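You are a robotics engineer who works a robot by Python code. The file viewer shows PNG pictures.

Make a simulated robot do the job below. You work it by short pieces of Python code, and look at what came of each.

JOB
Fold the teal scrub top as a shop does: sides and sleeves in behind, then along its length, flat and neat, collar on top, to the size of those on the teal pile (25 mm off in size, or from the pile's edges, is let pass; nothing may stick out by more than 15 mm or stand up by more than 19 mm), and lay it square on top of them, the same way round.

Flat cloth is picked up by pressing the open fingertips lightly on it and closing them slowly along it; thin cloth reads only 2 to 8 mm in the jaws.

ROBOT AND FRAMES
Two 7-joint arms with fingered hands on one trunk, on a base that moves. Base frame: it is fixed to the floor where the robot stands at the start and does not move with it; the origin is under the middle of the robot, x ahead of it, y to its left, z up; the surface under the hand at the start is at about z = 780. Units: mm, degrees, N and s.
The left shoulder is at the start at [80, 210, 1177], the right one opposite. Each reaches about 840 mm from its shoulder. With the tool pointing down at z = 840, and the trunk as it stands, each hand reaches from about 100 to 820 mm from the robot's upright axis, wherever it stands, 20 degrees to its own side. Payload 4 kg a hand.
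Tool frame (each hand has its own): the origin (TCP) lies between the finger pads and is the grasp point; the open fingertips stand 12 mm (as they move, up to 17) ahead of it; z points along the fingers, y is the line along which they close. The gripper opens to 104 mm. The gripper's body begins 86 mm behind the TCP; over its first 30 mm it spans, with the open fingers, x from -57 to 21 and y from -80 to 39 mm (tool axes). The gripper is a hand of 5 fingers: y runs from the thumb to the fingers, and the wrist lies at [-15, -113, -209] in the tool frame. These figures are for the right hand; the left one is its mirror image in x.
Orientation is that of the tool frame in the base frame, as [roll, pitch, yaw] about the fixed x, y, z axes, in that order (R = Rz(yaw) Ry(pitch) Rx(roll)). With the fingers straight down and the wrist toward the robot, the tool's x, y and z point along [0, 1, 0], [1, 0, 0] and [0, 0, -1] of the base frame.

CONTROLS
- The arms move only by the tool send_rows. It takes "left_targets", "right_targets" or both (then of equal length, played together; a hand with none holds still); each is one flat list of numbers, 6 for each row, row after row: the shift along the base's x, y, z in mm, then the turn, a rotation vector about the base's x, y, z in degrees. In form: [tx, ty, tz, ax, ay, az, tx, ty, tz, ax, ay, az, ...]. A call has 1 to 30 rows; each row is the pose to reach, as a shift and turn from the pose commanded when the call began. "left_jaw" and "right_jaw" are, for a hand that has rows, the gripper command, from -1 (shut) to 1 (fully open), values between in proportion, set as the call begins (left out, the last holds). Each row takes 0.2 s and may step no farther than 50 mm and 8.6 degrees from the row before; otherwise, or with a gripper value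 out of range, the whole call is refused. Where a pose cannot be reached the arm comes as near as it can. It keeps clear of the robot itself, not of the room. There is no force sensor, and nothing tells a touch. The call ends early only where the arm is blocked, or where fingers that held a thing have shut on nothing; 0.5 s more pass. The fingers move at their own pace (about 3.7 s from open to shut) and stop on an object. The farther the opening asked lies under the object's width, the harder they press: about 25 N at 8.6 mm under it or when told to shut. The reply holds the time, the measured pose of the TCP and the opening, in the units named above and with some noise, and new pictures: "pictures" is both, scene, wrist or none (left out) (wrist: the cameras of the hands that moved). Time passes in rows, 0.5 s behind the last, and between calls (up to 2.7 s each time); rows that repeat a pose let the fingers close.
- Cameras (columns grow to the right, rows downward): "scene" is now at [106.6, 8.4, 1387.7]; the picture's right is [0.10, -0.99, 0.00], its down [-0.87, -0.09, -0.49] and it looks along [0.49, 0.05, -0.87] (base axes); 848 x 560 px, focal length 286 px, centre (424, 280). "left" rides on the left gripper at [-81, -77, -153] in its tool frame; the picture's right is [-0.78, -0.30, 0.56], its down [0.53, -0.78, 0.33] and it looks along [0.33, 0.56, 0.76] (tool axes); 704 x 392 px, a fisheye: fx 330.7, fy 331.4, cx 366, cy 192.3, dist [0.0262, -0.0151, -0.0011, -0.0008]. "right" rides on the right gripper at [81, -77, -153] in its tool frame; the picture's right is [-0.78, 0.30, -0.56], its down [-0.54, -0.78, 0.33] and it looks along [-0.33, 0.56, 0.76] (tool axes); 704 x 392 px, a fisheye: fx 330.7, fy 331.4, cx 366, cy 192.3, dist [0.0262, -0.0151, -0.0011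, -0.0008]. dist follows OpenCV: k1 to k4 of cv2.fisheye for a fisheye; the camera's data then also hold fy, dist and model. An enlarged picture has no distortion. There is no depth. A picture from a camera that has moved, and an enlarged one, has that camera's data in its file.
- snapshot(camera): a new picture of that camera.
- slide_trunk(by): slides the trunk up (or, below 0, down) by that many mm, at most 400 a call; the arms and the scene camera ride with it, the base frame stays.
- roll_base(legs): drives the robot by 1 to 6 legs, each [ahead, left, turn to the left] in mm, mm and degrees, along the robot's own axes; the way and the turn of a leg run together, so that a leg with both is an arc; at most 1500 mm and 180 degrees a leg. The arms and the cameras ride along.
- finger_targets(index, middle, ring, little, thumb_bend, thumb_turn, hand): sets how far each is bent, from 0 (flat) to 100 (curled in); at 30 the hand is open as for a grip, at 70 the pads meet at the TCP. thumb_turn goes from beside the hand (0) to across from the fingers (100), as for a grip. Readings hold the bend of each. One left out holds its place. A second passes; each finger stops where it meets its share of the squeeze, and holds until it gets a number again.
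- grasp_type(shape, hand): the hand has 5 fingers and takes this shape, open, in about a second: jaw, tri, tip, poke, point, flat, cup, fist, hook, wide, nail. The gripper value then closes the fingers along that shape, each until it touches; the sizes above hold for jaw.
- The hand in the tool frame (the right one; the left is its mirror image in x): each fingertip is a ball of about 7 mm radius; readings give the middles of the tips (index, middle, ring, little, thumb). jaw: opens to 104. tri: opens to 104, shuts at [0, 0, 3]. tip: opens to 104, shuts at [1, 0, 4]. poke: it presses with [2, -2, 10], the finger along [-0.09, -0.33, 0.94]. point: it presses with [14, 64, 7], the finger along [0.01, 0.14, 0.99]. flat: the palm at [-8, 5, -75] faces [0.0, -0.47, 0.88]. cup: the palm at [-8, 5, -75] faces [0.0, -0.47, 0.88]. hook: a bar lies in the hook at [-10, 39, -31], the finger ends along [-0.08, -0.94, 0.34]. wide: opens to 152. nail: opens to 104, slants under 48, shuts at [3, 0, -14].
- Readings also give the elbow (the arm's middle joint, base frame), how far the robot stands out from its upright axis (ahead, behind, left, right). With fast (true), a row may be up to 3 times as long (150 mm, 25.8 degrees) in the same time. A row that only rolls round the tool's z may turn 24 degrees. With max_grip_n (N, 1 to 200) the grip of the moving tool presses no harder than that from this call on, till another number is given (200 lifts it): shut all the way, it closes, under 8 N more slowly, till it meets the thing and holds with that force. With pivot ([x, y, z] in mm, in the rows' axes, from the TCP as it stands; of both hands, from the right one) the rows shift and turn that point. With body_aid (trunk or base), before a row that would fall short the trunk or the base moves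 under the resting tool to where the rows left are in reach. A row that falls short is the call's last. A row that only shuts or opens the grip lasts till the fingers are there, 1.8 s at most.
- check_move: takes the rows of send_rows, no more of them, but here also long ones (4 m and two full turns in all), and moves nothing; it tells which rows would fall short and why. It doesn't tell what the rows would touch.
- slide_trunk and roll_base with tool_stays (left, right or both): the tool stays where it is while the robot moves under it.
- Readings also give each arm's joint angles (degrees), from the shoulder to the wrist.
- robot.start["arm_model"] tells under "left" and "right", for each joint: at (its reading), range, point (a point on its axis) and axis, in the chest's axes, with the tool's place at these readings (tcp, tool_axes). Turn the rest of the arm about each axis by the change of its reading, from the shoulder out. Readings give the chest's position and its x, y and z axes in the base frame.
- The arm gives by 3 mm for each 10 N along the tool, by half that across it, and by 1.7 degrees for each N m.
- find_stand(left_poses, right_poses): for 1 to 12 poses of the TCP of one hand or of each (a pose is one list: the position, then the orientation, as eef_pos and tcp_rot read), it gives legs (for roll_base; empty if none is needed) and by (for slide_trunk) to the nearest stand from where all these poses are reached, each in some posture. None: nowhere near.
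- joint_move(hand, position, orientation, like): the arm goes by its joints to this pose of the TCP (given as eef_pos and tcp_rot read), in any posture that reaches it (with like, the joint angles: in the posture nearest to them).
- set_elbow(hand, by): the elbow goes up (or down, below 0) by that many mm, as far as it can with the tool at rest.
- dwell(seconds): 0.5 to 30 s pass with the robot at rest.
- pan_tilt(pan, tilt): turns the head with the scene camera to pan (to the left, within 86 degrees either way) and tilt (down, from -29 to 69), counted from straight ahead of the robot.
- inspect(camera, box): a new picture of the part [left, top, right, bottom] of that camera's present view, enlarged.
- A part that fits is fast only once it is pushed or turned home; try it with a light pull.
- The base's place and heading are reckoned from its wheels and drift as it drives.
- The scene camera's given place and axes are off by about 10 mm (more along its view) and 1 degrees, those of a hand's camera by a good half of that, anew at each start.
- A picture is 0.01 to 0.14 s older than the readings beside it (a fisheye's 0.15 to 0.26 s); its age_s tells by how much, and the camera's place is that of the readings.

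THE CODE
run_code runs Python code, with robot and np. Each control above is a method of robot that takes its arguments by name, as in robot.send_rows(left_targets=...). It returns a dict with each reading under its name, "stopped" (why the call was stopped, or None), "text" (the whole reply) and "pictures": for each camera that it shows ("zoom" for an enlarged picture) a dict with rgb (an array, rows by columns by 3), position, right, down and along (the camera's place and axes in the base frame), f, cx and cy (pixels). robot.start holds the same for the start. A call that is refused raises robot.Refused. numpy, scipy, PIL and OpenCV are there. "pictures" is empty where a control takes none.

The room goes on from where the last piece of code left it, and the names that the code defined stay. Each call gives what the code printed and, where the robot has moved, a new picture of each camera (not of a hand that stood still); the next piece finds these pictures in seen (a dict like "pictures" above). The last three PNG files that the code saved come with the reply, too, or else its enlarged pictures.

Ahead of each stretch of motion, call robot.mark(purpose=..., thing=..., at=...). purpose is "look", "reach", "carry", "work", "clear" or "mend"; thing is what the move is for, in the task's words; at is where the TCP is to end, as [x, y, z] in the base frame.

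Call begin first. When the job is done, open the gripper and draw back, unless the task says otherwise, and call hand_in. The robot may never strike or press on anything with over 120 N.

Request:
begin()

```text
The code runs in /workdir/runs/start0.
t: 0.0
left_eef_pos: [469.2, 343.0, 1093.3]
left_tcp_rot: [-180.0, -0.1, 90.1]
left_grip_width: 103.7
left_shape: jaw
left_bend: [30.0, 30.0, 30.0, 30.0, 30.0, 97.0]
left_fingertips: [[-5.8, 57.6, 2.7], [11.0, 59.5, 3.8], [27.8, 60.1, -0.4], [43.4, 56.8, -18.7], [0.3, -58.5, 1.7]]
left_joint angles: [69.6, 79.0, -50.5, 104.8, 69.9, -97.3, 22.8]
left_elbow: [167.0, 489.0, 1107.0]
right_eef_pos: [514.8, -158.2, 1013.8]
right_tcp_rot: [-179.9, 0.0, 89.9]
right_grip_width: 103.7
right_shape: jaw
right_bend: [30.0, 30.0, 30.0, 30.0, 30.0, 97.0]
right_fingertips: [[7.0, 57.7, 3.2], [-11.2, 59.4, 3.3], [-28.1, 59.2, 0.0], [-42.4, 57.5, -19.3], [0.0, -58.5, 2.3]]
right_joint angles: [40.2, 71.0, -63.6, 107.1, 46.1, -97.4, 48.7]
right_elbow: [283.0, -405.0, 1071.0]
trunk travel left (down, up): [-552.0, 288.0]
robot x, y, heading: [1.3, 0.1, -0.1]
stands out: [590.0, 270.0, 560.0, 480.0]
chest position: [2.9, 0.6, 1177.2]
chest axes: [[1.0, 0.0, -0.0025], [0.0, 1.0, -0.0005], [0.0025, 0.0005, 1.0]]
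head pan, tilt: [6.0, 60.5]
at 0 s; pictures: scene, right, left
```

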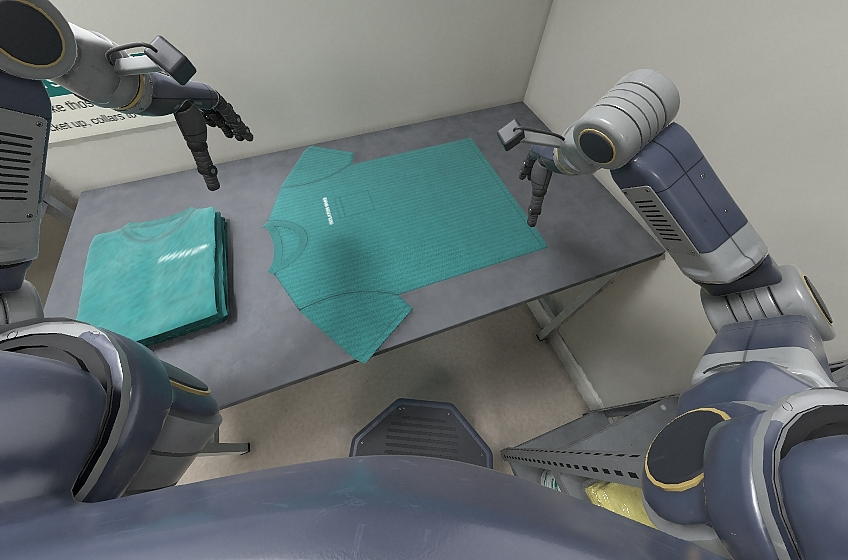

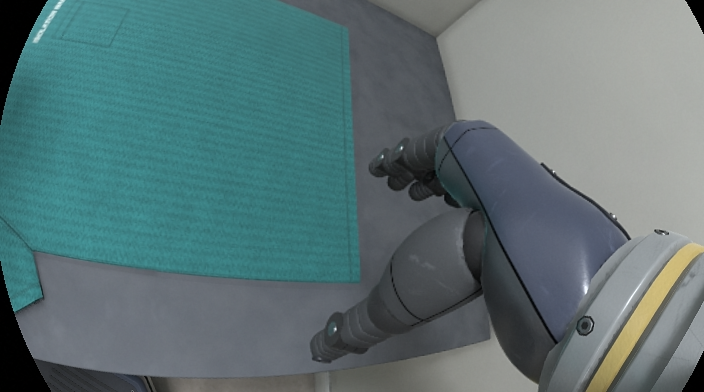

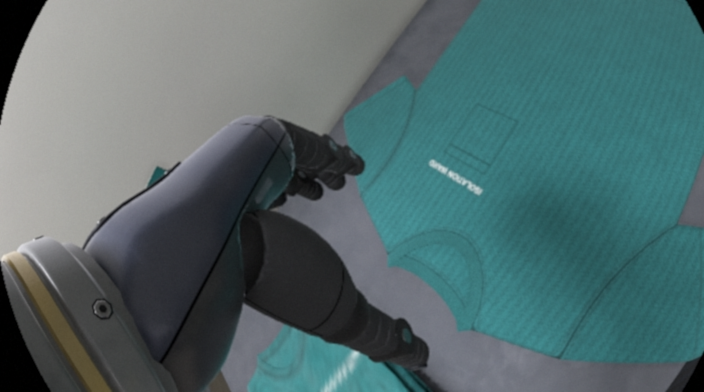

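```python
import numpy as np, cv2, json
from PIL import Image
print(robot.start.keys())
for k,v in robot.start['pictures'].items():
    print(k,{a:(b if a!='rgb' else b.shape) for a,b in v.items()})
print(robot.start['arm_model'])
z1=robot.inspect(camera='scene',box=[40,170,280,370])
z2=robot.inspect(camera='scene',box=[240,110,580,380])
z3=robot.inspect(camera='scene',box=[0,40,240,200])
for n,z in (('z1',z1),('z2',z2),('z3',z3)):
    p=z['pictures']['zoom']; print({a:(b if a!='rgb' else b.shape) for a,b in p.items()})
    Image.fromarray(p['rgb']).save(n+'.png')
```

```text
dict_keys(['stopped', 'text', 't', 'left_eef_pos', 'left_tcp_rot', 'left_grip_width', 'left_shape', 'left_bend', 'left_fingertips', 'left_joint angles', 'left_elbow', 'right_eef_pos', 'right_tcp_rot', 'right_grip_width', 'right_shape', 'right_bend', 'right_fingertips', 'right_joint angles', 'right_elbow', 'trunk travel left (down, up)', 'robot x, y, heading', 'stands out', 'chest position', 'chest axes', 'head pan, tilt', 'pictures', 'arm_model'])
scene {'position': array([ 106.6,    8.4, 1387.7]), 'right': array([ 1.038e-01, -9.946e-01,  3.000e-04]), 'down': array([-0.8671, -0.0906, -0.4899]), 'along': array([ 0.4873,  0.0506, -0.8718]), 'f': 285.9, 'cx': 424.0, 'cy': 280.0, 'age_s': 0.082, 'rgb': (560, 848, 3)}
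right {'position': array([ 438.9,  -76.4, 1166.6]), 'right': array([ 0.2958, -0.7759,  0.5571]), 'down': array([-0.7782, -0.534 , -0.3306]), 'along': array([ 0.554 , -0.3358, -0.7618]), 'f': 330.7, 'cx': 366.0, 'cy': 192.3, 'fy': 331.4, 'dist': array([ 0.0262, -0.0151, -0.0011, -0.0008]), 'model': 'fisheye', 'age_s': 0.182, 'rgb': (392, 704, 3)}
left {'position': array([ 392.4,  261.3, 1245.3]), 'right': array([-0.2946, -0.7761, -0.5576]), 'down': array([-0.7778,  0.5338, -0.3321]), 'along': array([ 0.5553,  0.3359, -0.7608]), 'f': 330.7, 'cx': 366.0, 'cy': 192.3, 'fy': 331.4, 'dist': array([ 0.0262, -0.0151, -0.0011, -0.0008]), 'model': 'fisheye', 'age_s': 0.232, 'rgb': (392, 704, 3)}
{'left': {'at': [69.62, 78.97, -50.48, 104.83, 69.92, -97.34, 22.83], 'range': [[-107.0, 107.0], [-66.0, 124.0], [-147.0, 147.0], [2.0, 147.0], [-164.0, 164.0], [-115.0, 115.0], [-172.0, 172.0]], 'point': [[76.9, 209.3, 70.4], [77.1, 209.4, 0.4], [107.9, 292.2, -16.7], [164.5, 488.5, -69.1], [216.4, 434.6, -5.9], [349.2, 356.0, 127.6], [391.6, 356.2, 71.9]], 'axis': [[-0.0025, -0.0005, 1.0], [0.9374, -0.3482, 0.0022], [-0.3422, -0.9202, 0.19], [0.547, -0.3595, -0.756], [-0.6509, 0.3852, -0.6542], [-0.3066, -0.9217, -0.2377], [-0.6057, -0.0037, 0.7957]], 'slides': [False, False, False, False, False, False, False], 'tcp': [463.7, 341.8, -81.1], 'tool_axes': [[-0.0023, 1.0, 0.0029], [1.0, 0.0023, 0.0049], [0.0049, 0.0029, -1.0]]}, 'right': {'at': [40.25, 71.0, -63.6, 107.13, 46.13, -97.4, 48.65], 'range': [[-107.0, 107.0], [-66.0, 124.0], [-147.0, 147.0], [2.0, 147.0], [-164.0, 164.0], [-115.0, 115.0], [-172.0, 172.0]], 'point': [[76.9, -210.7, 70.2], [77.1, -210.6, 0.2], [142.1, -265.6, -29.0], [280.0, -405.6, -105.5], [304.9, -326.1, -53.9], [395.6, -174.4, 48.0], [437.9, -174.4, -7.8]], 'axis':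 [[0.0025, 0.0005, -1.0], [-0.6461, -0.7633, -0.002], [0.7225, -0.6107, -0.3241], [-0.0668, -0.5283, 0.8464], [0.4449, 0.7436, 0.4992], [0.5975, -0.6616, 0.453], [0.6042, 0.0001, -0.7968]], 'slides': [False, False, False, False, False, False, False], 'tcp': [509.8, -159.3, -160.9], 'tool_axes': [[0.001, 1.0, 0.0009], [1.0, -0.001, 0.003], [0.003, 0.0009, -1.0]]}}
{'position': array([ 106.6,    8.4, 1387.7]), 'right': array([ 1.038e-01, -9.946e-01,  3.000e-04]), 'down': array([-0.8671, -0.0906, -0.4899]), 'along': array([ 0.4873,  0.0506, -0.8718]), 'f': 800.6, 'cx': 1163.2, 'cy': 308.0, 'age_s': 0.082, 'rgb': (560, 848, 3)}
{'position': array([ 106.6,    8.4, 1387.7]), 'right': array([ 1.038e-01, -9.946e-01,  3.000e-04]), 'down': array([-0.8671, -0.0906, -0.4899]), 'along': array([ 0.4873,  0.0506, -0.8718]), 'f': 593.1, 'cx': 453.0, 'cy': 352.6, 'age_s': 0.082, 'rgb': (560, 848, 3)}
{'position': array([ 106.6,    8.4, 1387.7]), 'right': array([ 1.038e-01, -9.946e-01,  3.000e-04]), 'down': array([-0.8671, -0.0906, -0.4899]), 'along': array([ 0.4873,  0.0506, -0.8718]), 'f': 1000.8, 'cx': 1484.0, 'cy': 840.0, 'age_s': 0.082, 'rgb': (560, 848, 3)}
at 0 s; pictures: z1.png, z2.png, z3.png
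```

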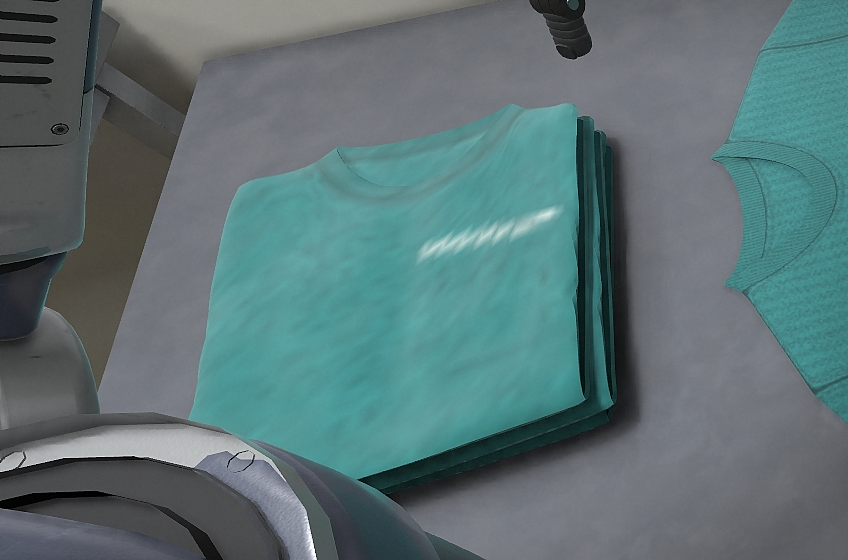

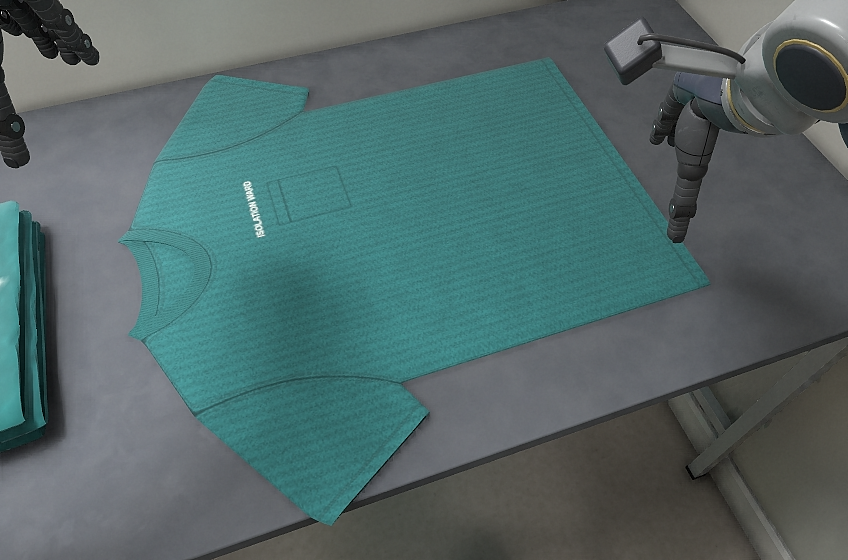

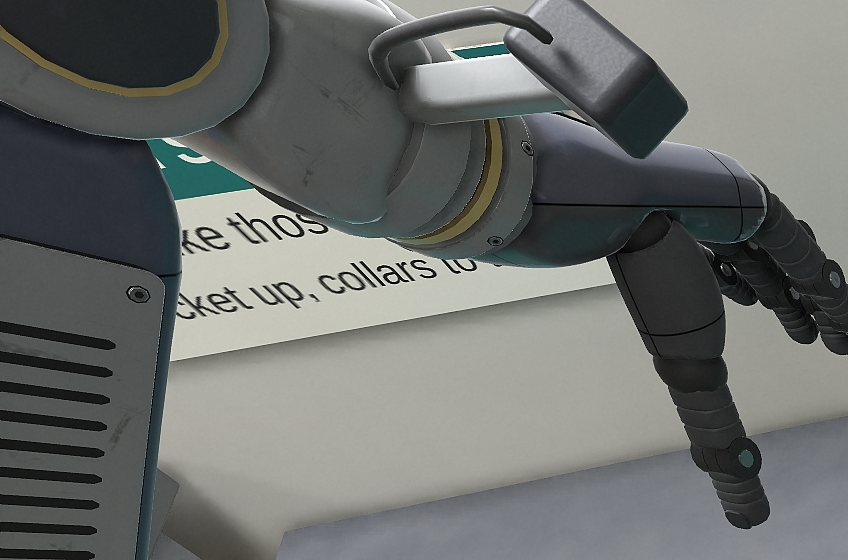

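```python
def proj(p,P):
    P=np.asarray(P,float)
    d=P-np.array(p['position'])
    x=d@np.array(p['right']); y=d@np.array(p['down']); z=d@np.array(p['along'])
    if p.get('model')=='fisheye':
        r=np.hypot(x,y); th=np.arctan2(r,z); k=p['dist']
        td=th*(1+k[0]*th**2+k[1]*th**4+k[2]*th**6+k[3]*th**8)
        s=td/np.maximum(r,1e-9)
        u=p['cx']+p['f']*x*s; v=p['cy']+p['fy']*y*s
        bad=th>1.3
    else:
        u=p['cx']+p['f']*x/z; v=p['cy']+p['f']*y/z; bad=z<=1
    u=np.where(bad,-1e4,u); v=np.where(bad,-1e4,v)
    return np.stack([u,v],-1)
def ray(p,u,v):
    if p.get('model')=='fisheye':
        a=(u-p['cx'])/p['f']; b=(v-p['cy'])/p['fy']; td=np.hypot(a,b); th=td; k=p['dist']
        for i in range(20):
            th=td/(1+k[0]*th**2+k[1]*th**4+k[2]*th**6+k[3]*th**8)
        s=np.sin(th)/max(td,1e-9)
        d=a*s*np.array(p['right'])+b*s*np.array(p['down'])+np.cos(th)*np.array(p['along'])
    else:
        d=(u-p['cx'])/p['f']*np.array(p['right'])+(v-p['cy'])/p['f']*np.array(p['down'])+np.array(p['along'])
    return d/np.linalg.norm(d)
def hit(p,u,v,z=780):
    d=ray(p,u,v); o=np.array(p['position']); return o+d*(z-o[2])/d[2]
def tri(obs):
    A=np.zeros((3,3)); b=np.zeros(3)
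    for p,u,v in obs:
        d=ray(p,u,v); M=np.eye(3)-np.outer(d,d); A+=M; b+=M@np.array(p['position'])
    X=np.linalg.solve(A,b)
    res=[np.linalg.norm(np.cross(X-np.array(p['position']),ray(p,u,v))) for p,u,v in obs]
    return X.round(1),np.round(res,1)
def ortho(p,z=780,x0=100,x1=1000,y0=-650,y1=950,s=1.0,grid=True):
    xs=np.arange(x1,x0,-1/s); ys=np.arange(y1,y0,-1/s)
    X,Y=np.meshgrid(xs,ys,indexing='ij')
    uv=proj(p,np.stack([X,Y,np.full_like(X,z)],-1)).astype(np.float32)
    im=cv2.remap(p['rgb'],uv[...,0]-0.5,uv[...,1]-0.5,cv2.INTER_CUBIC)
    if grid:
        im=im.copy()
        for x in range(int(np.ceil(x0/100))*100,x1+1,100):
            r=int((x1-x)*s); cv2.line(im,(0,r),(im.shape[1],r),(255,255,0),1); cv2.putText(im,str(x),(2,r-2),0,0.45,(255,80,80),1)
        for y in range(int(np.ceil(y0/100))*100,y1+1,100):
            c=int((y1-y)*s); cv2.line(im,(c,0),(c,im.shape[0]),(255,255,0),1); cv2.putText(im,str(y),(c+2,12),0,0.45,(255,80,80),1)
    return im
S0=robot.start['pictures']
for k in S0: Image.fromarray(ortho(S0[k],s=0.9)).save('o_'+k+'.png')
```

```text
at 0 s; pictures: o_scene.png, o_right.png, o_left.png
```

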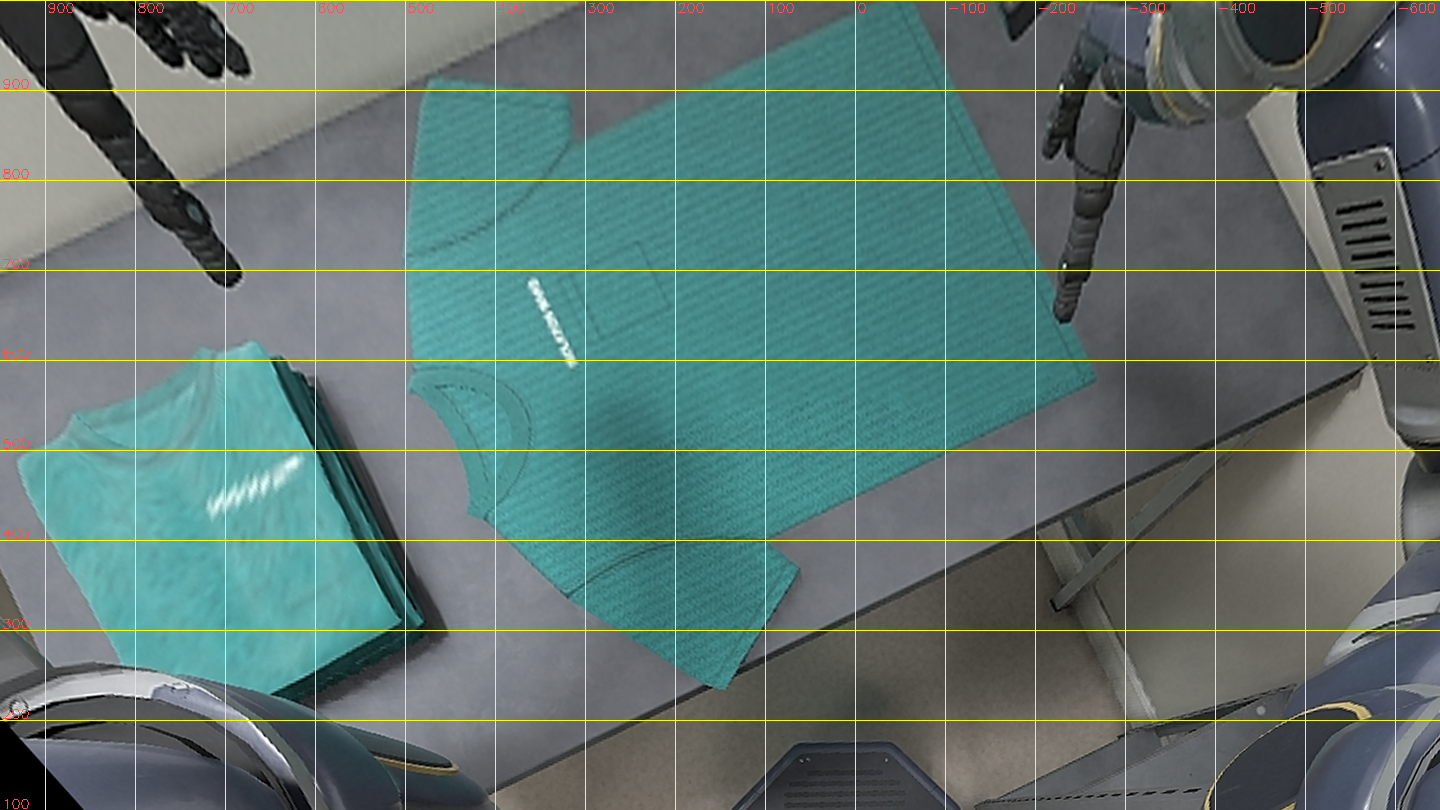

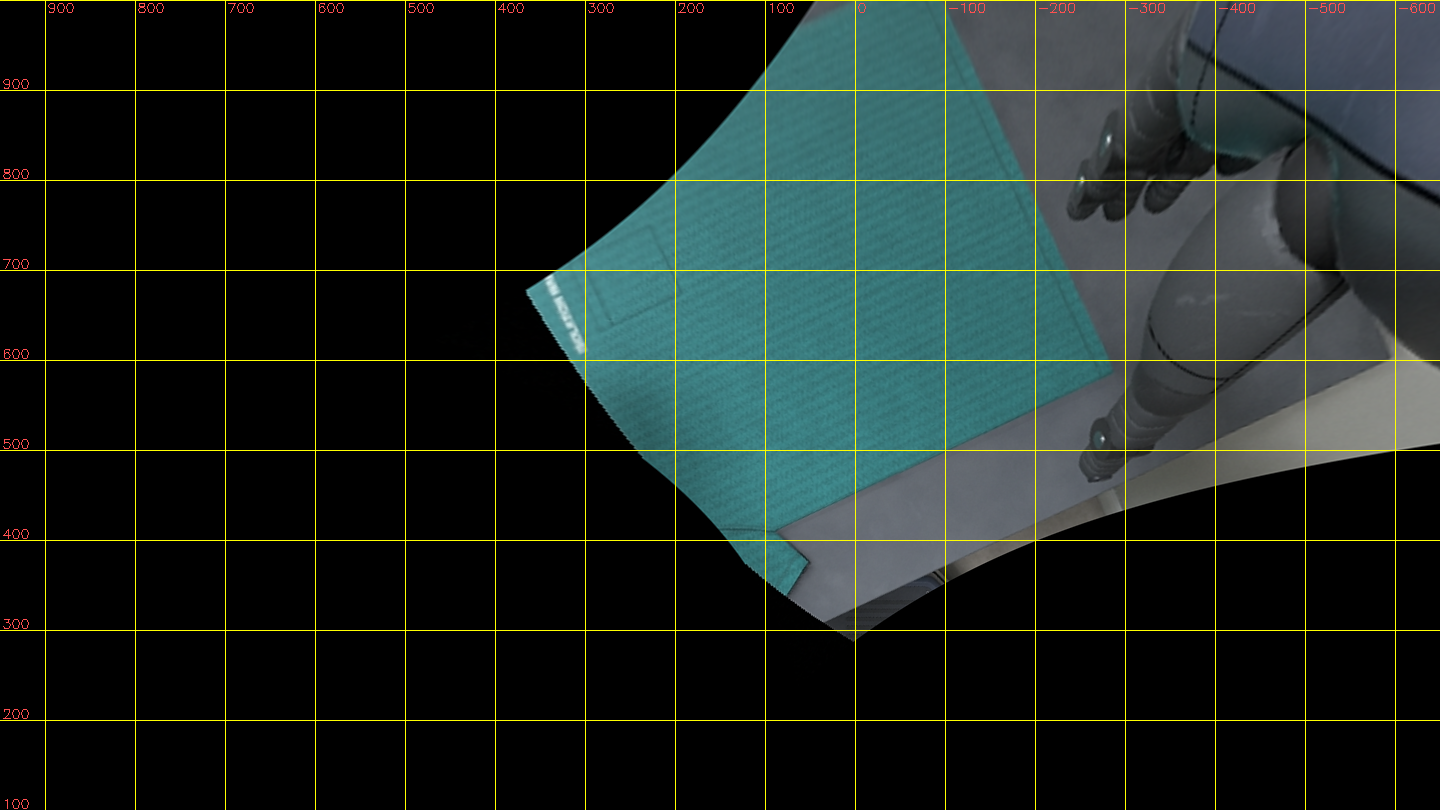

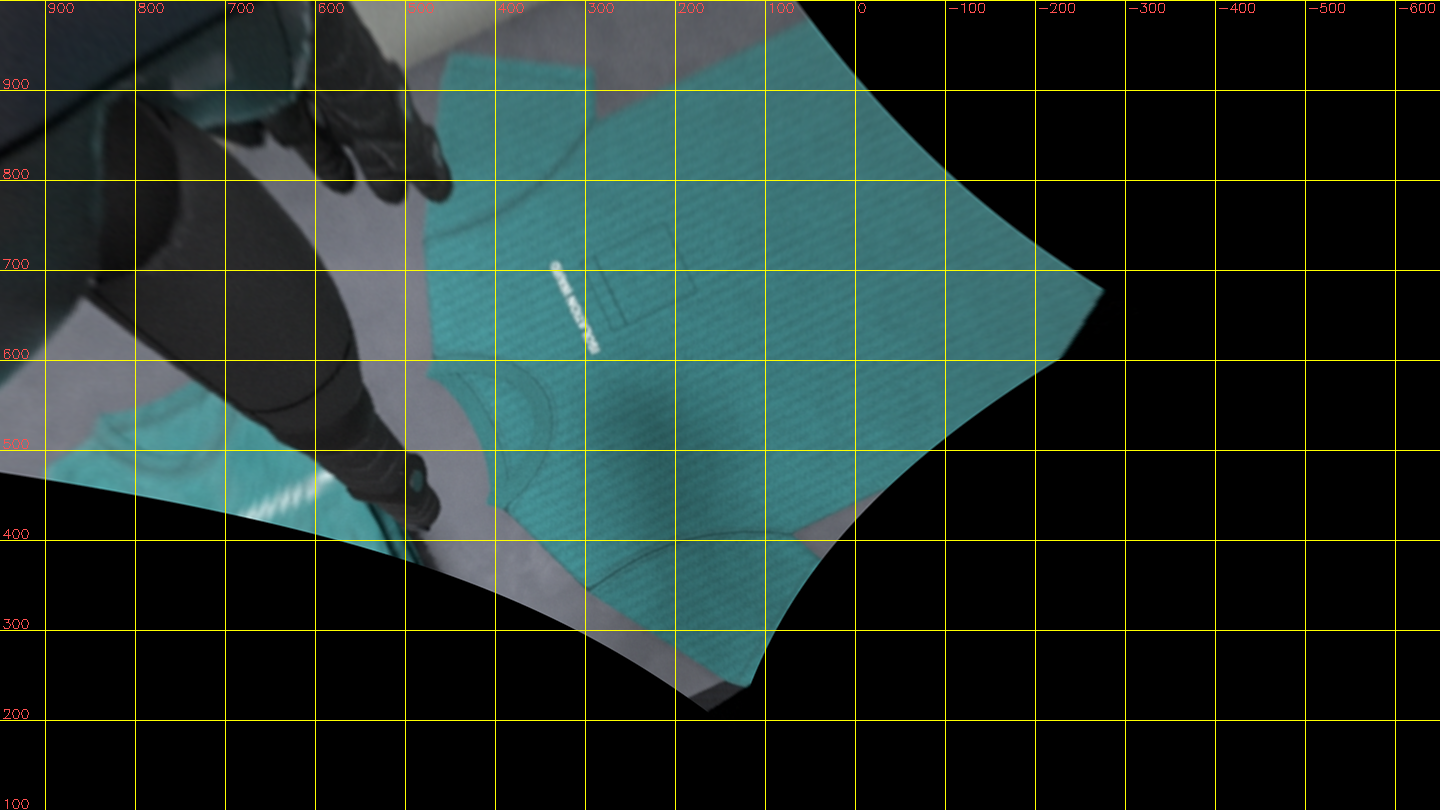

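```python
zA=robot.inspect(camera='scene',box=[250,200,330,290])['pictures']['zoom']
zB=robot.inspect(camera='scene',box=[290,270,430,370])['pictures']['zoom']
ZS0=[z1['pictures']['zoom'],z2['pictures']['zoom'],zA,zB]
Image.fromarray(zA['rgb']).save('zA.png');Image.fromarray(zB['rgb']).save('zB.png')
robot.mark(purpose='look',thing='room beside the table',at=[514.8,-158.2,1013.8])
r=robot.pan_tilt(pan=-60,tilt=45)
SR=r['pictures']['scene']
print(r['text'])
```

```text
t: 1.8
left_eef_pos: [469.4, 343.4, 1093.5]
left_tcp_rot: [-179.9, -0.1, 90.1]
left_grip_width: 103.7
left_shape: jaw
left_bend: [30.0, 30.0, 30.0, 30.0, 30.0, 97.0]
left_fingertips: [[-5.8, 57.6, 2.7], [11.0, 59.5, 3.8], [27.8, 60.1, -0.4], [43.4, 56.8, -18.7], [0.3, -58.5, 1.7]]
left_joint angles: [69.6, 79.0, -50.4, 104.7, 70.0, -97.4, 22.7]
left_elbow: [167.0, 489.0, 1108.0]
right_eef_pos: [515.0, -158.4, 1013.6]
right_tcp_rot: [-179.8, 0.0, 89.9]
right_grip_width: 103.7
right_shape: jaw
right_bend: [30.0, 30.0, 30.0, 30.0, 30.0, 97.0]
right_fingertips: [[7.0, 57.7, 3.2], [-11.2, 59.4, 3.3], [-28.1, 59.2, 0.0], [-42.4, 57.5, -19.3], [0.0, -58.5, 2.3]]
right_joint angles: [40.2, 71.0, -63.6, 107.0, 46.1, -97.4, 48.6]
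right_elbow: [283.0, -405.0, 1071.0]
trunk travel left (down, up): [-552.0, 288.0]
robot x, y, heading: [1.3, 0.1, -0.1]
stands out: [590.0, 270.0, 560.0, 480.0]
chest position: [2.9, 0.6, 1177.2]
chest axes: [[1.0, 0.0, -0.0025], [0.0, 1.0, -0.0005], [0.0025, 0.0005, 1.0]]
head pan, tilt: [-59.9, 45.0]
at 2 s; pictures: scene, zA.png, zB.png
```

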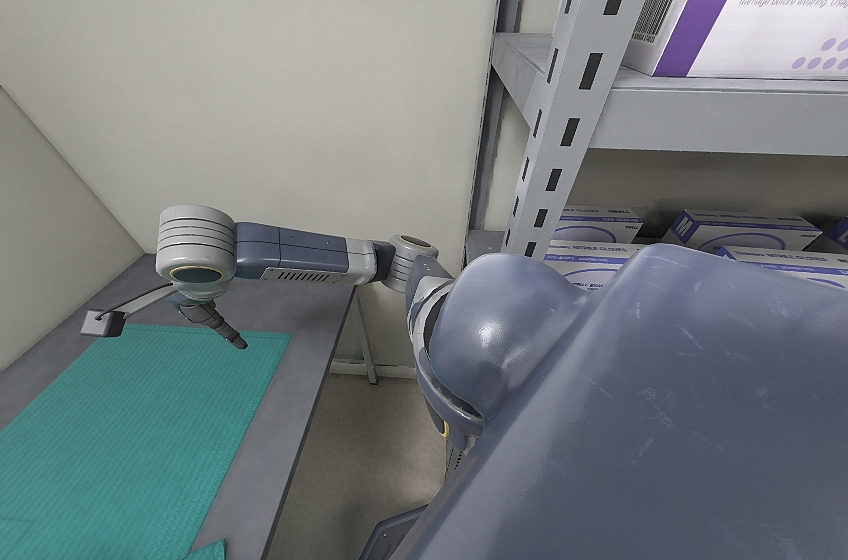

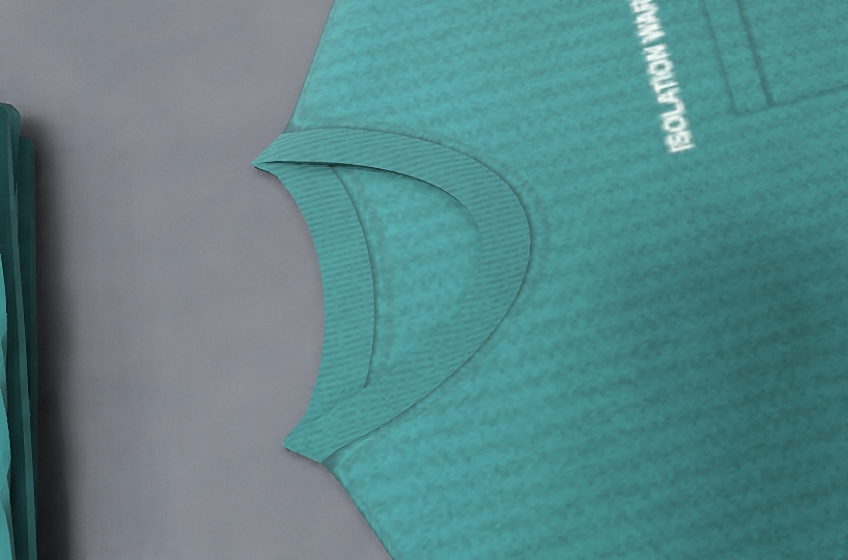

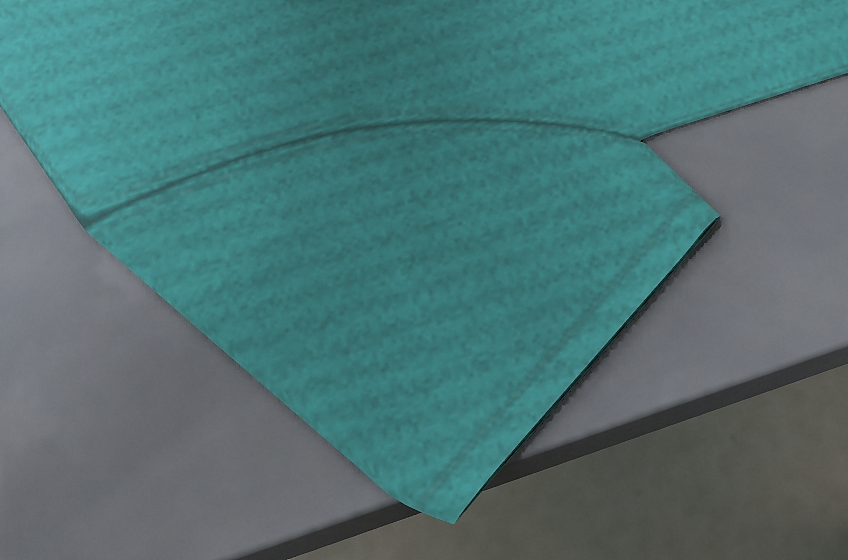

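```python
sc=S0['scene']
# table frame
e1=hit(sc,220,407); e2=hit(sc,664,253); f1=hit(sc,81,192); f2=hit(sc,523,101)
print(e1,e2,f1,f2)
d=e1-e2; TH=np.arctan2(-d[0],d[1]); print(np.degrees(TH)); d=f1-f2; print(np.degrees(np.arctan2(-d[0],d[1])))
TH=np.radians(26.0)
A=np.array([np.cos(TH),np.sin(TH),0]); B=np.array([-np.sin(TH),np.cos(TH),0]); Z=np.array([0,0,1.])
def T(P): P=np.asarray(P,float); return np.array([P@A,P@B,P[2]]).round(1)
def W(a,b,z): return a*A+b*B+z*Z
for n,P in dict(e1=e1,e2=e2,f1=f1,f2=f2).items(): print(n,T(P))
print('rack foot',hit(sc,503,452,0),T(hit(sc,503,452,0)),T(hit(sc,503,460,0)))
print('rack back foot',T(hit(sc,590,412,0)))
for u,v in [(505,250),(522,250),(543,250),(563,2),(590,2),(640,2),(470,230),(497,2)]:
    d=ray(SR,u,v); print((u,v),T(SR['position']),(d@A).round(3),(d@B).round(3),d[2].round(3), 'az',np.degrees(np.arctan2(d@B,d@A)).round(1))
print('table leg R',[T(hit(sc,u,v,30)) for u,v in [(598,405),(545,330),(530,303)]])
print('table leg L',[T(hit(sc,u,v,30)) for u,v in [(250,448),(215,448)]])
print('wall floor',[T(hit(SR,u,v,0)) for u,v in [(335,375),(415,380)]])
z2p=z2['pictures']['zoom']; z1p=z1['pictures']['zoom']
pts=dict(hemN=(710,284),hemF=(551,57),pitN=(402,382),pitF=(303,111),slN_lo=(429,412),slN_hi=(331,526),slF_lo=(309,88),slF_hi=(217,75),shN=(194,414),shF=(156,162),neckN=(143,342),neckF=(131,230),colN=(128,335),colF=(118,241))
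for k,(u,v) in pts.items(): print(k,T(hit(z2p,u,v,783)))
for zz in (810,825,840):
    print(zz,[T(hit(z1p,u,v,zz)) for u,v in [(238,185),(575,104),(584,401),(360,478),(190,415),(337,148),(514,104)]])
print('pile bottom',T(hit(z1p,612,420,780)),T(hit(z1p,612,150,780)),T(hit(z1p,390,494,780)))
zl=robot.inspect(camera='scene',box=[380,0,700,280])['pictures']['zoom']
```

```text
[122.24900147 409.97260745 780.        ] [ 589.88596418 -562.83758585  780.        ] [ 637.0441443  1079.73743933  780.        ] [1253.35603881 -246.61058123  780.        ]
25.673933487545483
24.922799963347998
e1 [289.6 314.9 780. ]
e2 [ 283.5 -764.5  780. ]
f1 [1045.9  691.2  780. ]
f2 [1018.4 -771.1  780. ]
rack foot [  99.85084891 -323.20509738    0.        ] [ -51.9 -334.3    0. ] [ -77.1 -321.     0. ]
rack back foot [ -48.4 -766.9    0. ]
(505, 250) [  37.  -105.8 1410.3] -0.219 -0.765 -0.606 az -106.0
(522, 250) [  37.  -105.8 1410.3] -0.271 -0.756 -0.596 az -109.7
(543, 250) [  37.  -105.8 1410.3] -0.332 -0.743 -0.581 az -114.1
(563, 2) [  37.  -105.8 1410.3] -0.261 -0.965 -0.013 az -105.1
(590, 2) [  37.  -105.8 1410.3] -0.317 -0.948 -0.013 az -108.5
(640, 2) [  37.  -105.8 1410.3] -0.412 -0.911 -0.012 az -114.4
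(470, 230) [  37.  -105.8 1410.3] -0.1 -0.817 -0.568 az -97.0
(497, 2) [  37.  -105.8 1410.3] -0.109 -0.994 -0.014 az -96.3
table leg R [array([ -33.7, -801.1,   30. ]), array([ 343.2, -767.4,   30. ]), array([ 497.7, -773. ,   30. ])]
table leg L [array([318.9, 638.7,  30. ]), array([368. , 773.3,  30. ])]
wall floor [array([ 548.1, -775.4,    0. ]), array([ 128.3, -778.5,    0. ])]
hemN [ 401.  -491.6  783. ]
hemF [ 881.6 -494.2  783. ]
pitN [402.5 -88.1 783. ]
pitF [891.4 -86.1 783. ]
slN_lo [ 356.9 -105.   783. ]
slN_hi [273.   27.8 783. ]
slF_lo [ 940.6 -107.   783. ]
slF_hi [1021.6   22.8  783. ]
shN [443.6 139.8 783. ]
shF [856.9 135.4 783. ]
neckN [557.6 183.3 783. ]
neckF [739.4 180.6 783. ]
colN [573.6 199.  783. ]
colF [726.  198.3 783. ]
810 [array([811.4, 592.7, 810. ]), array([811.3, 305.6, 810. ]), array([480.7, 300.5, 810. ]), array([472.4, 456.6, 810. ]), array([572.2, 585.4, 810. ]), array([828.9, 514.2, 810. ]), array([831.5, 361. , 810. ])]
825 [array([792.9, 576.3, 825. ]), array([792.8, 296.7, 825. ]), array([470.8, 291.7, 825. ]), array([462.7, 443.8, 825. ]), array([560. , 569.2, 825. ]), array([810. , 499.9, 825. ]), array([812.5, 350.6, 825. ])]
840 [array([774.5, 559.9, 840. ]), array([774.3, 287.7, 840. ]), array([460.9, 282.9, 840. ]), array([453. , 430.9, 840. ]), array([547.7, 553. , 840. ]), array([791. , 485.5, 840. ]), array([793.5, 340.2, 840. ])]
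pile bottom [475.2 297.1 780. ] [771.8 289.8 780. ] [469.9 459.2 780. ]
at 2 s; pictures: 009_zoom.png
```

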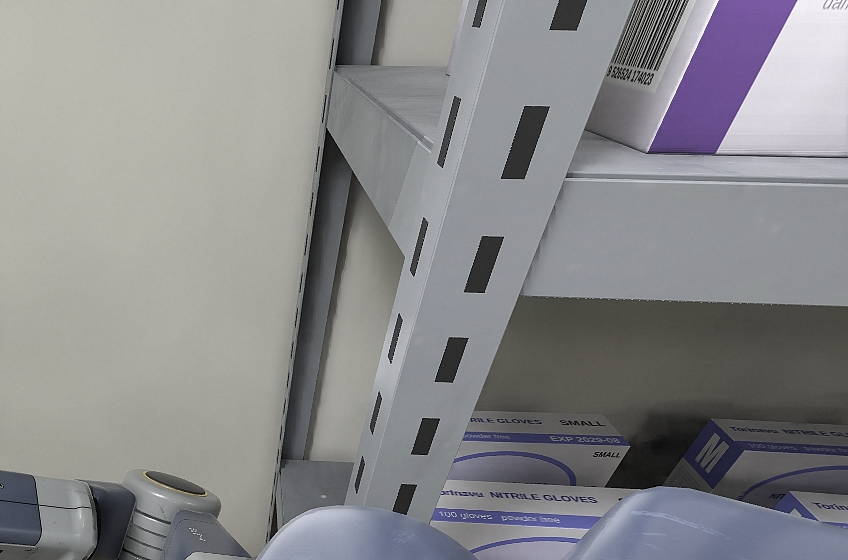

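```python
from scipy.spatial.transform import Rotation as Rot, Slerp
from scipy.optimize import least_squares
AM=robot.start['arm_model']
def fk(hand,q):
    m=AM[hand]; R=np.eye(3); t=np.zeros(3); pts=[]
    for i in range(7):
        p=np.array(m['point'][i]); ax=np.array(m['axis'][i]); ax=ax/np.linalg.norm(ax)
        pts.append(R@p+t)
        Ri=Rot.from_rotvec(ax*np.radians(q[i]-m['at'][i])).as_matrix()
        t=R@(p-Ri@p)+t; R=R@Ri
    return R@np.array(m['tcp'])+t, R@np.array(m['tool_axes']).T, pts
def Rz(d): return Rot.from_euler('z',d,degrees=True).as_matrix()
def Ry(d): return Rot.from_euler('y',d,degrees=True).as_matrix()
def Rx(d): return Rot.from_euler('x',d,degrees=True).as_matrix()
R0=np.array([[0,1,0],[1,0,0],[0,0,-1.]])
def Rt(yaw=0,tilt=0,roll=0):
    # tool orientation in table frame: yaw about the vertical, tilt>0 = fingers forward
    return Rz(yaw)@Ry(-tilt)@Rx(roll)@R0
def ik(hand,P,R,stand,q0=None):
    # stand: a,b,heading,chest z (table frame)
    Rs=Rz(stand[2]); Pc=Rs.T@(np.array(P,float)-np.array([stand[0],stand[1],stand[3]])); Rc=Rs.T@R
    m=AM[hand]; rg=np.array(m['range']); q0=np.array(m['at'] if q0 is None else q0,float)
    q0=np.clip(q0,rg[:,0]+3,rg[:,1]-3)
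    def f(q):
        p,r,_=fk(hand,q)
        return np.r_[p-Pc,200*Rot.from_matrix(r@Rc.T).as_rotvec(),0.01*(q-q0)]
    s=least_squares(f,q0,bounds=(rg[:,0]+2,rg[:,1]-2),max_nfev=60)
    p,r,pts=fk(hand,s.x)
    el=Rs@pts[3]+np.array([stand[0],stand[1],stand[3]])
    return s.x,np.linalg.norm(s.fun[:6]),el
def show(hand,P,R,stand,q0=None):
    q,e,el=ik(hand,P,R,stand,q0); print(hand,P,'err %.1f'%e,q.round(0),'elbow',el.round(0)); return q
for st in [(110,-20,0,1120),(110,-20,0,1177)]:
    print(st)
    show('right',(785,-465,792),Rt(),st); show('left',(785,140,792),Rt(),st)
    show('right',(870,-440,1320),Rt(0,60),st); show('left',(870,165,1320),Rt(0,60),st)
    show('right',(600,-440,1050),Rt(0,40),st); show('left',(600,165,1050),Rt(0,40),st)
    show('right',(370,-440,795),Rt(0,0),st); show('left',(370,165,795),Rt(0,0),st)
    show('right',(730,-450,792),Rt(),st); show('left',(850,20,792),Rt(),st)
```

```text
(110, -20, 0, 1120)
right (785, -465, 792) err 0.0 [ 40.  64. -44.  36.  50. -56. -19.] elbow [ 380. -411.  976.]
left (785, 140, 792) err 0.0 [ 25.  63. -71.  60.  38. -60.  35.] elbow [420. 319. 981.]
right (870, -440, 1320) err 0.0 [ 41.  95. -37.  45.  66. -32. -12.] elbow [ 405. -437. 1130.]
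left (870, 165, 1320) err 0.0 [ 23.  94. -46.  63.  19. -45.  37.] elbow [ 458.  321. 1126.]
right (600, -440, 1050) err 0.0 [ 82.  44. -39. 114.  59. -65.  -9.] elbow [ 204. -428.  894.]
left (600, 165, 1050) err 0.0 [ 58.  60. -69. 135.  13. -81.  51.] elbow [309. 415. 963.]
right (370, -440, 795) err 0.0 [  93.    4.  -21.  121.   38. -107.  -55.] elbow [ 181. -230.  820.]
left (370, 165, 795) err 7.2 [  82.   69. -145.  145.   -4.  -77.   85.] elbow [ 214.  474. 1028.]
right (730, -450, 792) err 0.0 [ 54.  58. -57.  59.  51. -60.  -9.] elbow [ 321. -441.  952.]
left (850, 20, 792) err 0.0 [ -6.  74. -69.  21.  46. -50.  34.] elbow [ 475.  179. 1033.]
(110, -20, 0, 1177)
right (785, -465, 792) err 0.0 [ 39.  63. -51.  28.  58. -47. -23.] elbow [ 382. -405. 1029.]
left (785, 140, 792) err 0.0 [ 23.  59. -72.  54.  34. -53.  35.] elbow [ 412.  307. 1017.]
right (870, -440, 1320) err 0.0 [ 45.  87. -42.  53.  64. -28.  -9.] elbow [ 390. -450. 1148.]
left (870, 165, 1320) err 0.0 [ 27.  87. -51.  70.  13. -43.  45.] elbow [ 447.  338. 1149.]
right (600, -440, 1050) err 0.0 [ 88.  34. -47. 113.  59. -59. -18.] elbow [ 179. -390.  922.]
left (600, 165, 1050) err 0.0 [ 66.  43. -83. 134.  -1. -70.  45.] elbow [250. 382. 956.]
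right (370, -440, 795) err 0.0 [ 84.  -4. -10. 114.  35. -97. -65.] elbow [ 180. -193.  879.]
left (370, 165, 795) err 21.4 [  82.   64. -145.  136.   -1.  -73.   82.] elbow [ 213.  465. 1060.]
right (730, -450, 792) err 0.0 [ 53.  55. -63.  53.  54. -51. -11.] elbow [ 317. -435. 1000.]
left (850, 20, 792) err 0.0 [-13.  72. -69.   6.  50. -40.  28.] elbow [ 467.  144. 1077.]
at 2 s; pictures: none, as the robot has not moved
```

```python
for a0,b0 in [(90,-20),(110,-20)]:
    st=(a0,b0,0,1100); print(st)
    qr=show('right',(785,-465,792),Rt(),st); ql=show('left',(785,140,792),Rt(),st)
    show('left',(850,20,792),Rt(),st)
    for zt in (1250,1330):
        st=(a0,b0,0,zt); print(st)
        for (a,z,t) in [(890,1320,60),(750,1180,45),(600,1030,30),(470,900,15),(370,797,0),(370,797,20)]:
            qr=show('right',(a,-440,z),Rt(0,t),st,qr); ql=show('left',(a,165,z),Rt(0,t),st,ql)
```

```text
(90, -20, 0, 1100)
right (785, -465, 792) err 0.0 [ 37.  70. -47.  29.  55. -55. -20.] elbow [ 380. -409.  985.]
left (785, 140, 792) err 0.0 [ 22.  67. -69.  54.  41. -60.  32.] elbow [415. 309. 979.]
left (850, 20, 792) err 0.1 [-13.  80. -67.   4.  53. -46.  24.] elbow [ 457.  140. 1039.]
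(90, -20, 0, 1250)
right (890, -440, 1320) err 0.0 [ 36.  79. -31.  45.  67. -23. -29.] elbow [ 396. -411. 1175.]
left (890, 165, 1320) err 0.0 [ 23.  78. -50.  63.   1. -34.  48.] elbow [ 430.  317. 1178.]
right (750, -440, 1180) err 0.0 [ 54.  53. -34.  84.  48. -46. -12.] elbow [ 292. -423. 1056.]
left (750, 165, 1180) err 0.0 [ 41.  59. -61. 100.   6. -56.  45.] elbow [ 348.  367. 1089.]
right (600, -440, 1030) err 0.0 [ 73.  25. -36. 105.  48. -64. -28.] elbow [ 188. -340.  971.]
left (600, 165, 1030) err 0.0 [ 70.  38. -91. 123.  -1. -63.  43.] elbow [ 211.  370. 1014.]
right (470, -440, 900) err 0.0 [ 85.   2. -27. 108.  43. -79. -53.] elbow [ 158. -224.  950.]
left (470, 165, 900) err 0.0 [  96.   49. -138.  128.  -15.  -60.   66.] elbow [ 129.  423. 1065.]
right (370, -440, 797) err 0.0 [ 89.  -7. -18. 103.  33. -84. -71.] elbow [ 160. -175.  955.]
left (370, 165, 797) err 28.8 [  84.   55. -145.  121.   -2.  -64.   77.] elbow [ 183.  445. 1093.]
right (370, -440, 797) err 0.0 [ 96. -11. -10.  96.  55. -84. -92.] elbow [ 173. -155.  959.]
left (370, 165, 797) err 80.3 [  54.   54. -145.  118.  -12.  -89.  104.] elbow [ 307.  398. 1086.]
(90, -20, 0, 1330)
right (890, -440, 1320) err 0.0 [ 26.  66.  -2.  47.  61. -28. -53.] elbow [ 407. -346. 1191.]
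left (890, 165, 1320) err 0.0 [  30.   99. -106.   65.  -11.  -36.  117.] elbow [ 413.  354. 1383.]
right (750, -440, 1180) err 0.0 [ 33.  38.  -1.  82.  45. -49. -38.] elbow [ 309. -322. 1082.]
left (750, 165, 1180) err 0.0 [  43.   97. -114.   98.   -5.  -52.  115.] elbow [ 370.  406. 1375.]
right (600, -440, 1030) err 0.0 [ 41.  13.   3.  97.  47. -61. -49.] elbow [ 203. -260. 1033.]
left (600, 165, 1030) err 0.0 [  50.   84. -131.  115.  -14.  -65.  118.] elbow [ 347.  430. 1314.]
right (470, -440, 900) err 0.0 [ 47.  -3.  10.  97.  46. -68. -66.] elbow [ 148. -203. 1032.]
left (470, 165, 900) err 1.6 [  86.   52. -145.  114.  -28.  -55.   88.] elbow [ 174.  435. 1158.]
right (370, -440, 797) err 0.0 [ 50.  -8.  16.  88.  38. -68. -76.] elbow [ 134. -182. 1035.]
left (370, 165, 797) err 43.5 [  84.   46. -145.  104.   -2.  -55.   73.] elbow [ 180.  417. 1135.]
right (370, -440, 797) err 0.0 [  57.   -9.   22.   79.   64.  -71. -102.] elbow [ 138. -171. 1037.]
left (370, 165, 797) err 92.0 [  38.   41. -145.   94.  -13.  -93.  117.] elbow [ 327.  327. 1116.]
(110, -20, 0, 1100)
right (785, -465, 792) err 0.0 [ 41.  66. -48.  38.  53. -58. -17.] elbow [ 379. -420.  967.]
left (785, 140, 792) err 0.0 [ 25.  65. -70.  61.  39. -63.  35.] elbow [423. 322. 970.]
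left (850, 20, 792) err 0.0 [ -5.  76. -69.  23.  46. -53.  34.] elbow [ 477.  185. 1020.]
(110, -20, 0, 1250)
right (890, -440, 1320) err 0.0 [ 39.  76. -32.  52.  62. -25. -22.] elbow [ 403. -420. 1162.]
left (890, 165, 1320) err 0.0 [ 26.  77. -52.  69.   2. -37.  49.] elbow [ 442.  329. 1172.]
right (750, -440, 1180) err 0.0 [ 58.  51. -36.  88.  49. -47. -11.] elbow [ 297. -426. 1050.]
left (750, 165, 1180) err 0.0 [ 43.  59. -63. 105.   6. -59.  46.] elbow [ 358.  375. 1087.]
right (600, -440, 1030) err 0.0 [ 78.  23. -37. 108.  50. -66. -29.] elbow [ 197. -331.  967.]
left (600, 165, 1030) err 0.0 [ 57.   4. -61. 127.  -3. -62.   6.] elbow [178. 206. 950.]
right (470, -440, 900) err 0.0 [ 88.  -0. -26. 110.  44. -82. -57.] elbow [ 178. -212.  950.]
left (470, 165, 900) err 0.0 [ 37. -37. -24. 131.   6. -48. -26.] elbow [  28.   79. 1021.]
right (370, -440, 797) err 0.0 [ 92.  -8. -17. 104.  33. -86. -75.] elbow [ 184. -167.  956.]
left (370, 165, 797) err 0.0 [ 31. -48. -11. 122.  10. -42. -32.] elbow [ -17.   70. 1065.]
right (370, -440, 797) err 0.0 [100. -11.  -9.  96.  55. -88. -95.] elbow [ 198. -155.  960.]
left (370, 165, 797) err 0.0 [  3. -56.  -2. 113.  20.  -1. -23.] elbow [ -72.  178. 1099.]
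(110, -20, 0, 1330)
right (890, -440, 1320) err 0.0 [ 26.  62.  -1.  54.  57. -31. -48.] elbow [ 417. -345. 1174.]
left (890, 165, 1320) err 0.0 [ -6.  54.   8.  71.  -1. -28.  -6.] elbow [ 418.  164. 1139.]
right (750, -440, 1180) err 0.0 [ 34.  35.  -0.  86.  45. -51. -38.] elbow [ 318. -319. 1074.]
left (750, 165, 1180) err 0.0 [ -9.  25.   9. 102.  -2. -45.  -2.] elbow [ 295.  170. 1051.]
right (600, -440, 1030) err 0.0 [ 43.  10.   5. 100.  49. -64. -51.] elbow [ 213. -252. 1031.]
left (600, 165, 1030) err 0.0 [ -9.  -9.   6. 118.  -4. -42.   5.] elbow [ 121.  198. 1037.]
right (470, -440, 900) err 0.0 [ 49.  -5.  13.  98.  48. -70. -68.] elbow [ 162. -194. 1033.]
left (470, 165, 900) err 0.0 [ -6. -33.   0. 116.  -7. -31.  10.] elbow [   7.  207. 1090.]
right (370, -440, 797) err 0.0 [ 51.  -9.  18.  89.  40. -70. -79.] elbow [ 151. -175. 1037.]
left (370, 165, 797) err 0.0 [ -5. -41.  -1. 105.  -8. -28.  11.] elbow [ -22.  207. 1115.]
right (370, -440, 797) err 0.0 [  58.  -10.   25.   79.   64.  -74. -104.] elbow [ 159. -168. 1038.]
left (370, 165, 797) err 0.0 [  4. -47.  -2.  95.  -9.   9.   6.] elbow [ -45.  174. 1140.]
at 2 s; pictures: none, as the robot has not moved
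```

```python
for zz in (100,150,200,250,300):
    print(zz,[hit(sc,u,v,zz)[:2].round(0).tolist() for u,v in [(398,399),(452,405),(491,447),(493,467),(354,437),(351,455)]])
Image.fromarray(sc['rgb'][370:520,320:620]).resize((1200,600),Image.BICUBIC).save('base.png')
```

```text
100 [[247.0, 132.0], [247.0, -94.0], [112.0, -253.0], [47.0, -260.0], [90.0, 284.0], [30.0, 282.0]]
150 [[241.0, 127.0], [241.0, -90.0], [112.0, -243.0], [50.0, -250.0], [91.0, 274.0], [33.0, 272.0]]
200 [[236.0, 122.0], [236.0, -86.0], [112.0, -233.0], [52.0, -239.0], [92.0, 263.0], [36.0, 261.0]]
250 [[230.0, 118.0], [231.0, -82.0], [112.0, -223.0], [54.0, -229.0], [92.0, 252.0], [39.0, 250.0]]
300 [[225.0, 113.0], [225.0, -78.0], [111.0, -213.0], [57.0, -219.0], [93.0, 241.0], [42.0, 240.0]]
at 2 s; pictures: base.png
```

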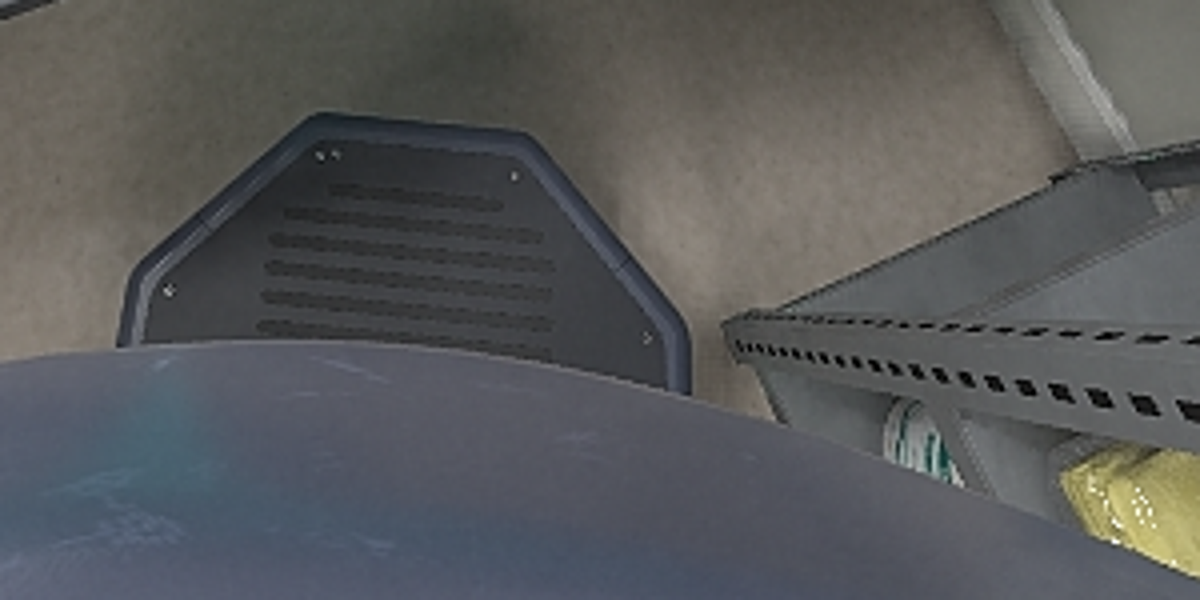

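```python
def brief(r,keys=('t','left_eef_pos','left_tcp_rot','left_grip_width','right_eef_pos','right_tcp_rot','right_grip_width','left_joint angles','right_joint angles','left_elbow','right_elbow','robot x, y, heading','chest position','stands out')):
    global LAST
    LAST=r
    print('stopped:',r.get('stopped'))
    for k in keys: print(' ',k,r.get(k))
robot.mark(purpose='reach',thing='teal scrub top',at=[640,80,1013])
r=robot.pan_tilt(pan=0,tilt=58)
S1=r['pictures']['scene']
tgt=(110*A-22*B)[:2]-np.array([1.3,0.1]); turn=25.7
leg=Rz(-turn/2)[:2,:2]@tgt/np.sinc(np.radians(turn/2)/np.pi)
print(leg)
r=robot.roll_base(legs=[[float(leg[0]),float(leg[1]),turn]])
print(r['text']); LAST=r
S2=r['pictures']['scene']
```

```text
[111.76550101   3.82563168]
t: 5.6
left_eef_pos: [378.9, 542.2, 1093.0]
left_tcp_rot: [-179.9, -0.1, 116.0]
left_grip_width: 103.7
left_shape: jaw
left_bend: [30.0, 30.0, 30.0, 30.0, 30.0, 97.0]
left_fingertips: [[-5.8, 57.6, 2.7], [11.0, 59.5, 3.8], [27.8, 60.1, -0.4], [43.4, 56.8, -18.7], [0.3, -58.5, 1.7]]
left_joint angles: [69.6, 79.0, -50.5, 104.7, 70.0, -97.4, 22.8]
left_elbow: [43.0, 541.0, 1108.0]
right_eef_pos: [639.1, 110.8, 1013.2]
right_tcp_rot: [-179.8, 0.1, 115.8]
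right_grip_width: 103.7
right_shape: jaw
right_bend: [30.0, 30.0, 30.0, 30.0, 30.0, 97.0]
right_fingertips: [[7.0, 57.7, 3.2], [-11.2, 59.4, 3.3], [-28.1, 59.2, 0.0], [-42.4, 57.5, -19.3], [0.0, -58.5, 2.3]]
right_joint angles: [40.2, 71.0, -63.6, 107.0, 46.1, -97.4, 48.6]
right_elbow: [537.0, -213.0, 1071.0]
trunk travel left (down, up): [-552.0, 288.0]
robot x, y, heading: [105.4, 26.0, 25.9]
stands out: [590.0, 270.0, 560.0, 480.0]
chest position: [108.9, 30.3, 1177.2]
chest axes: [[0.8997, 0.4365, -0.0031], [-0.4365, 0.8997, -0.0008], [0.0024, 0.002, 1.0]]
head pan, tilt: [0.0, 58.1]
at 6 s; pictures: scene, right, left
```

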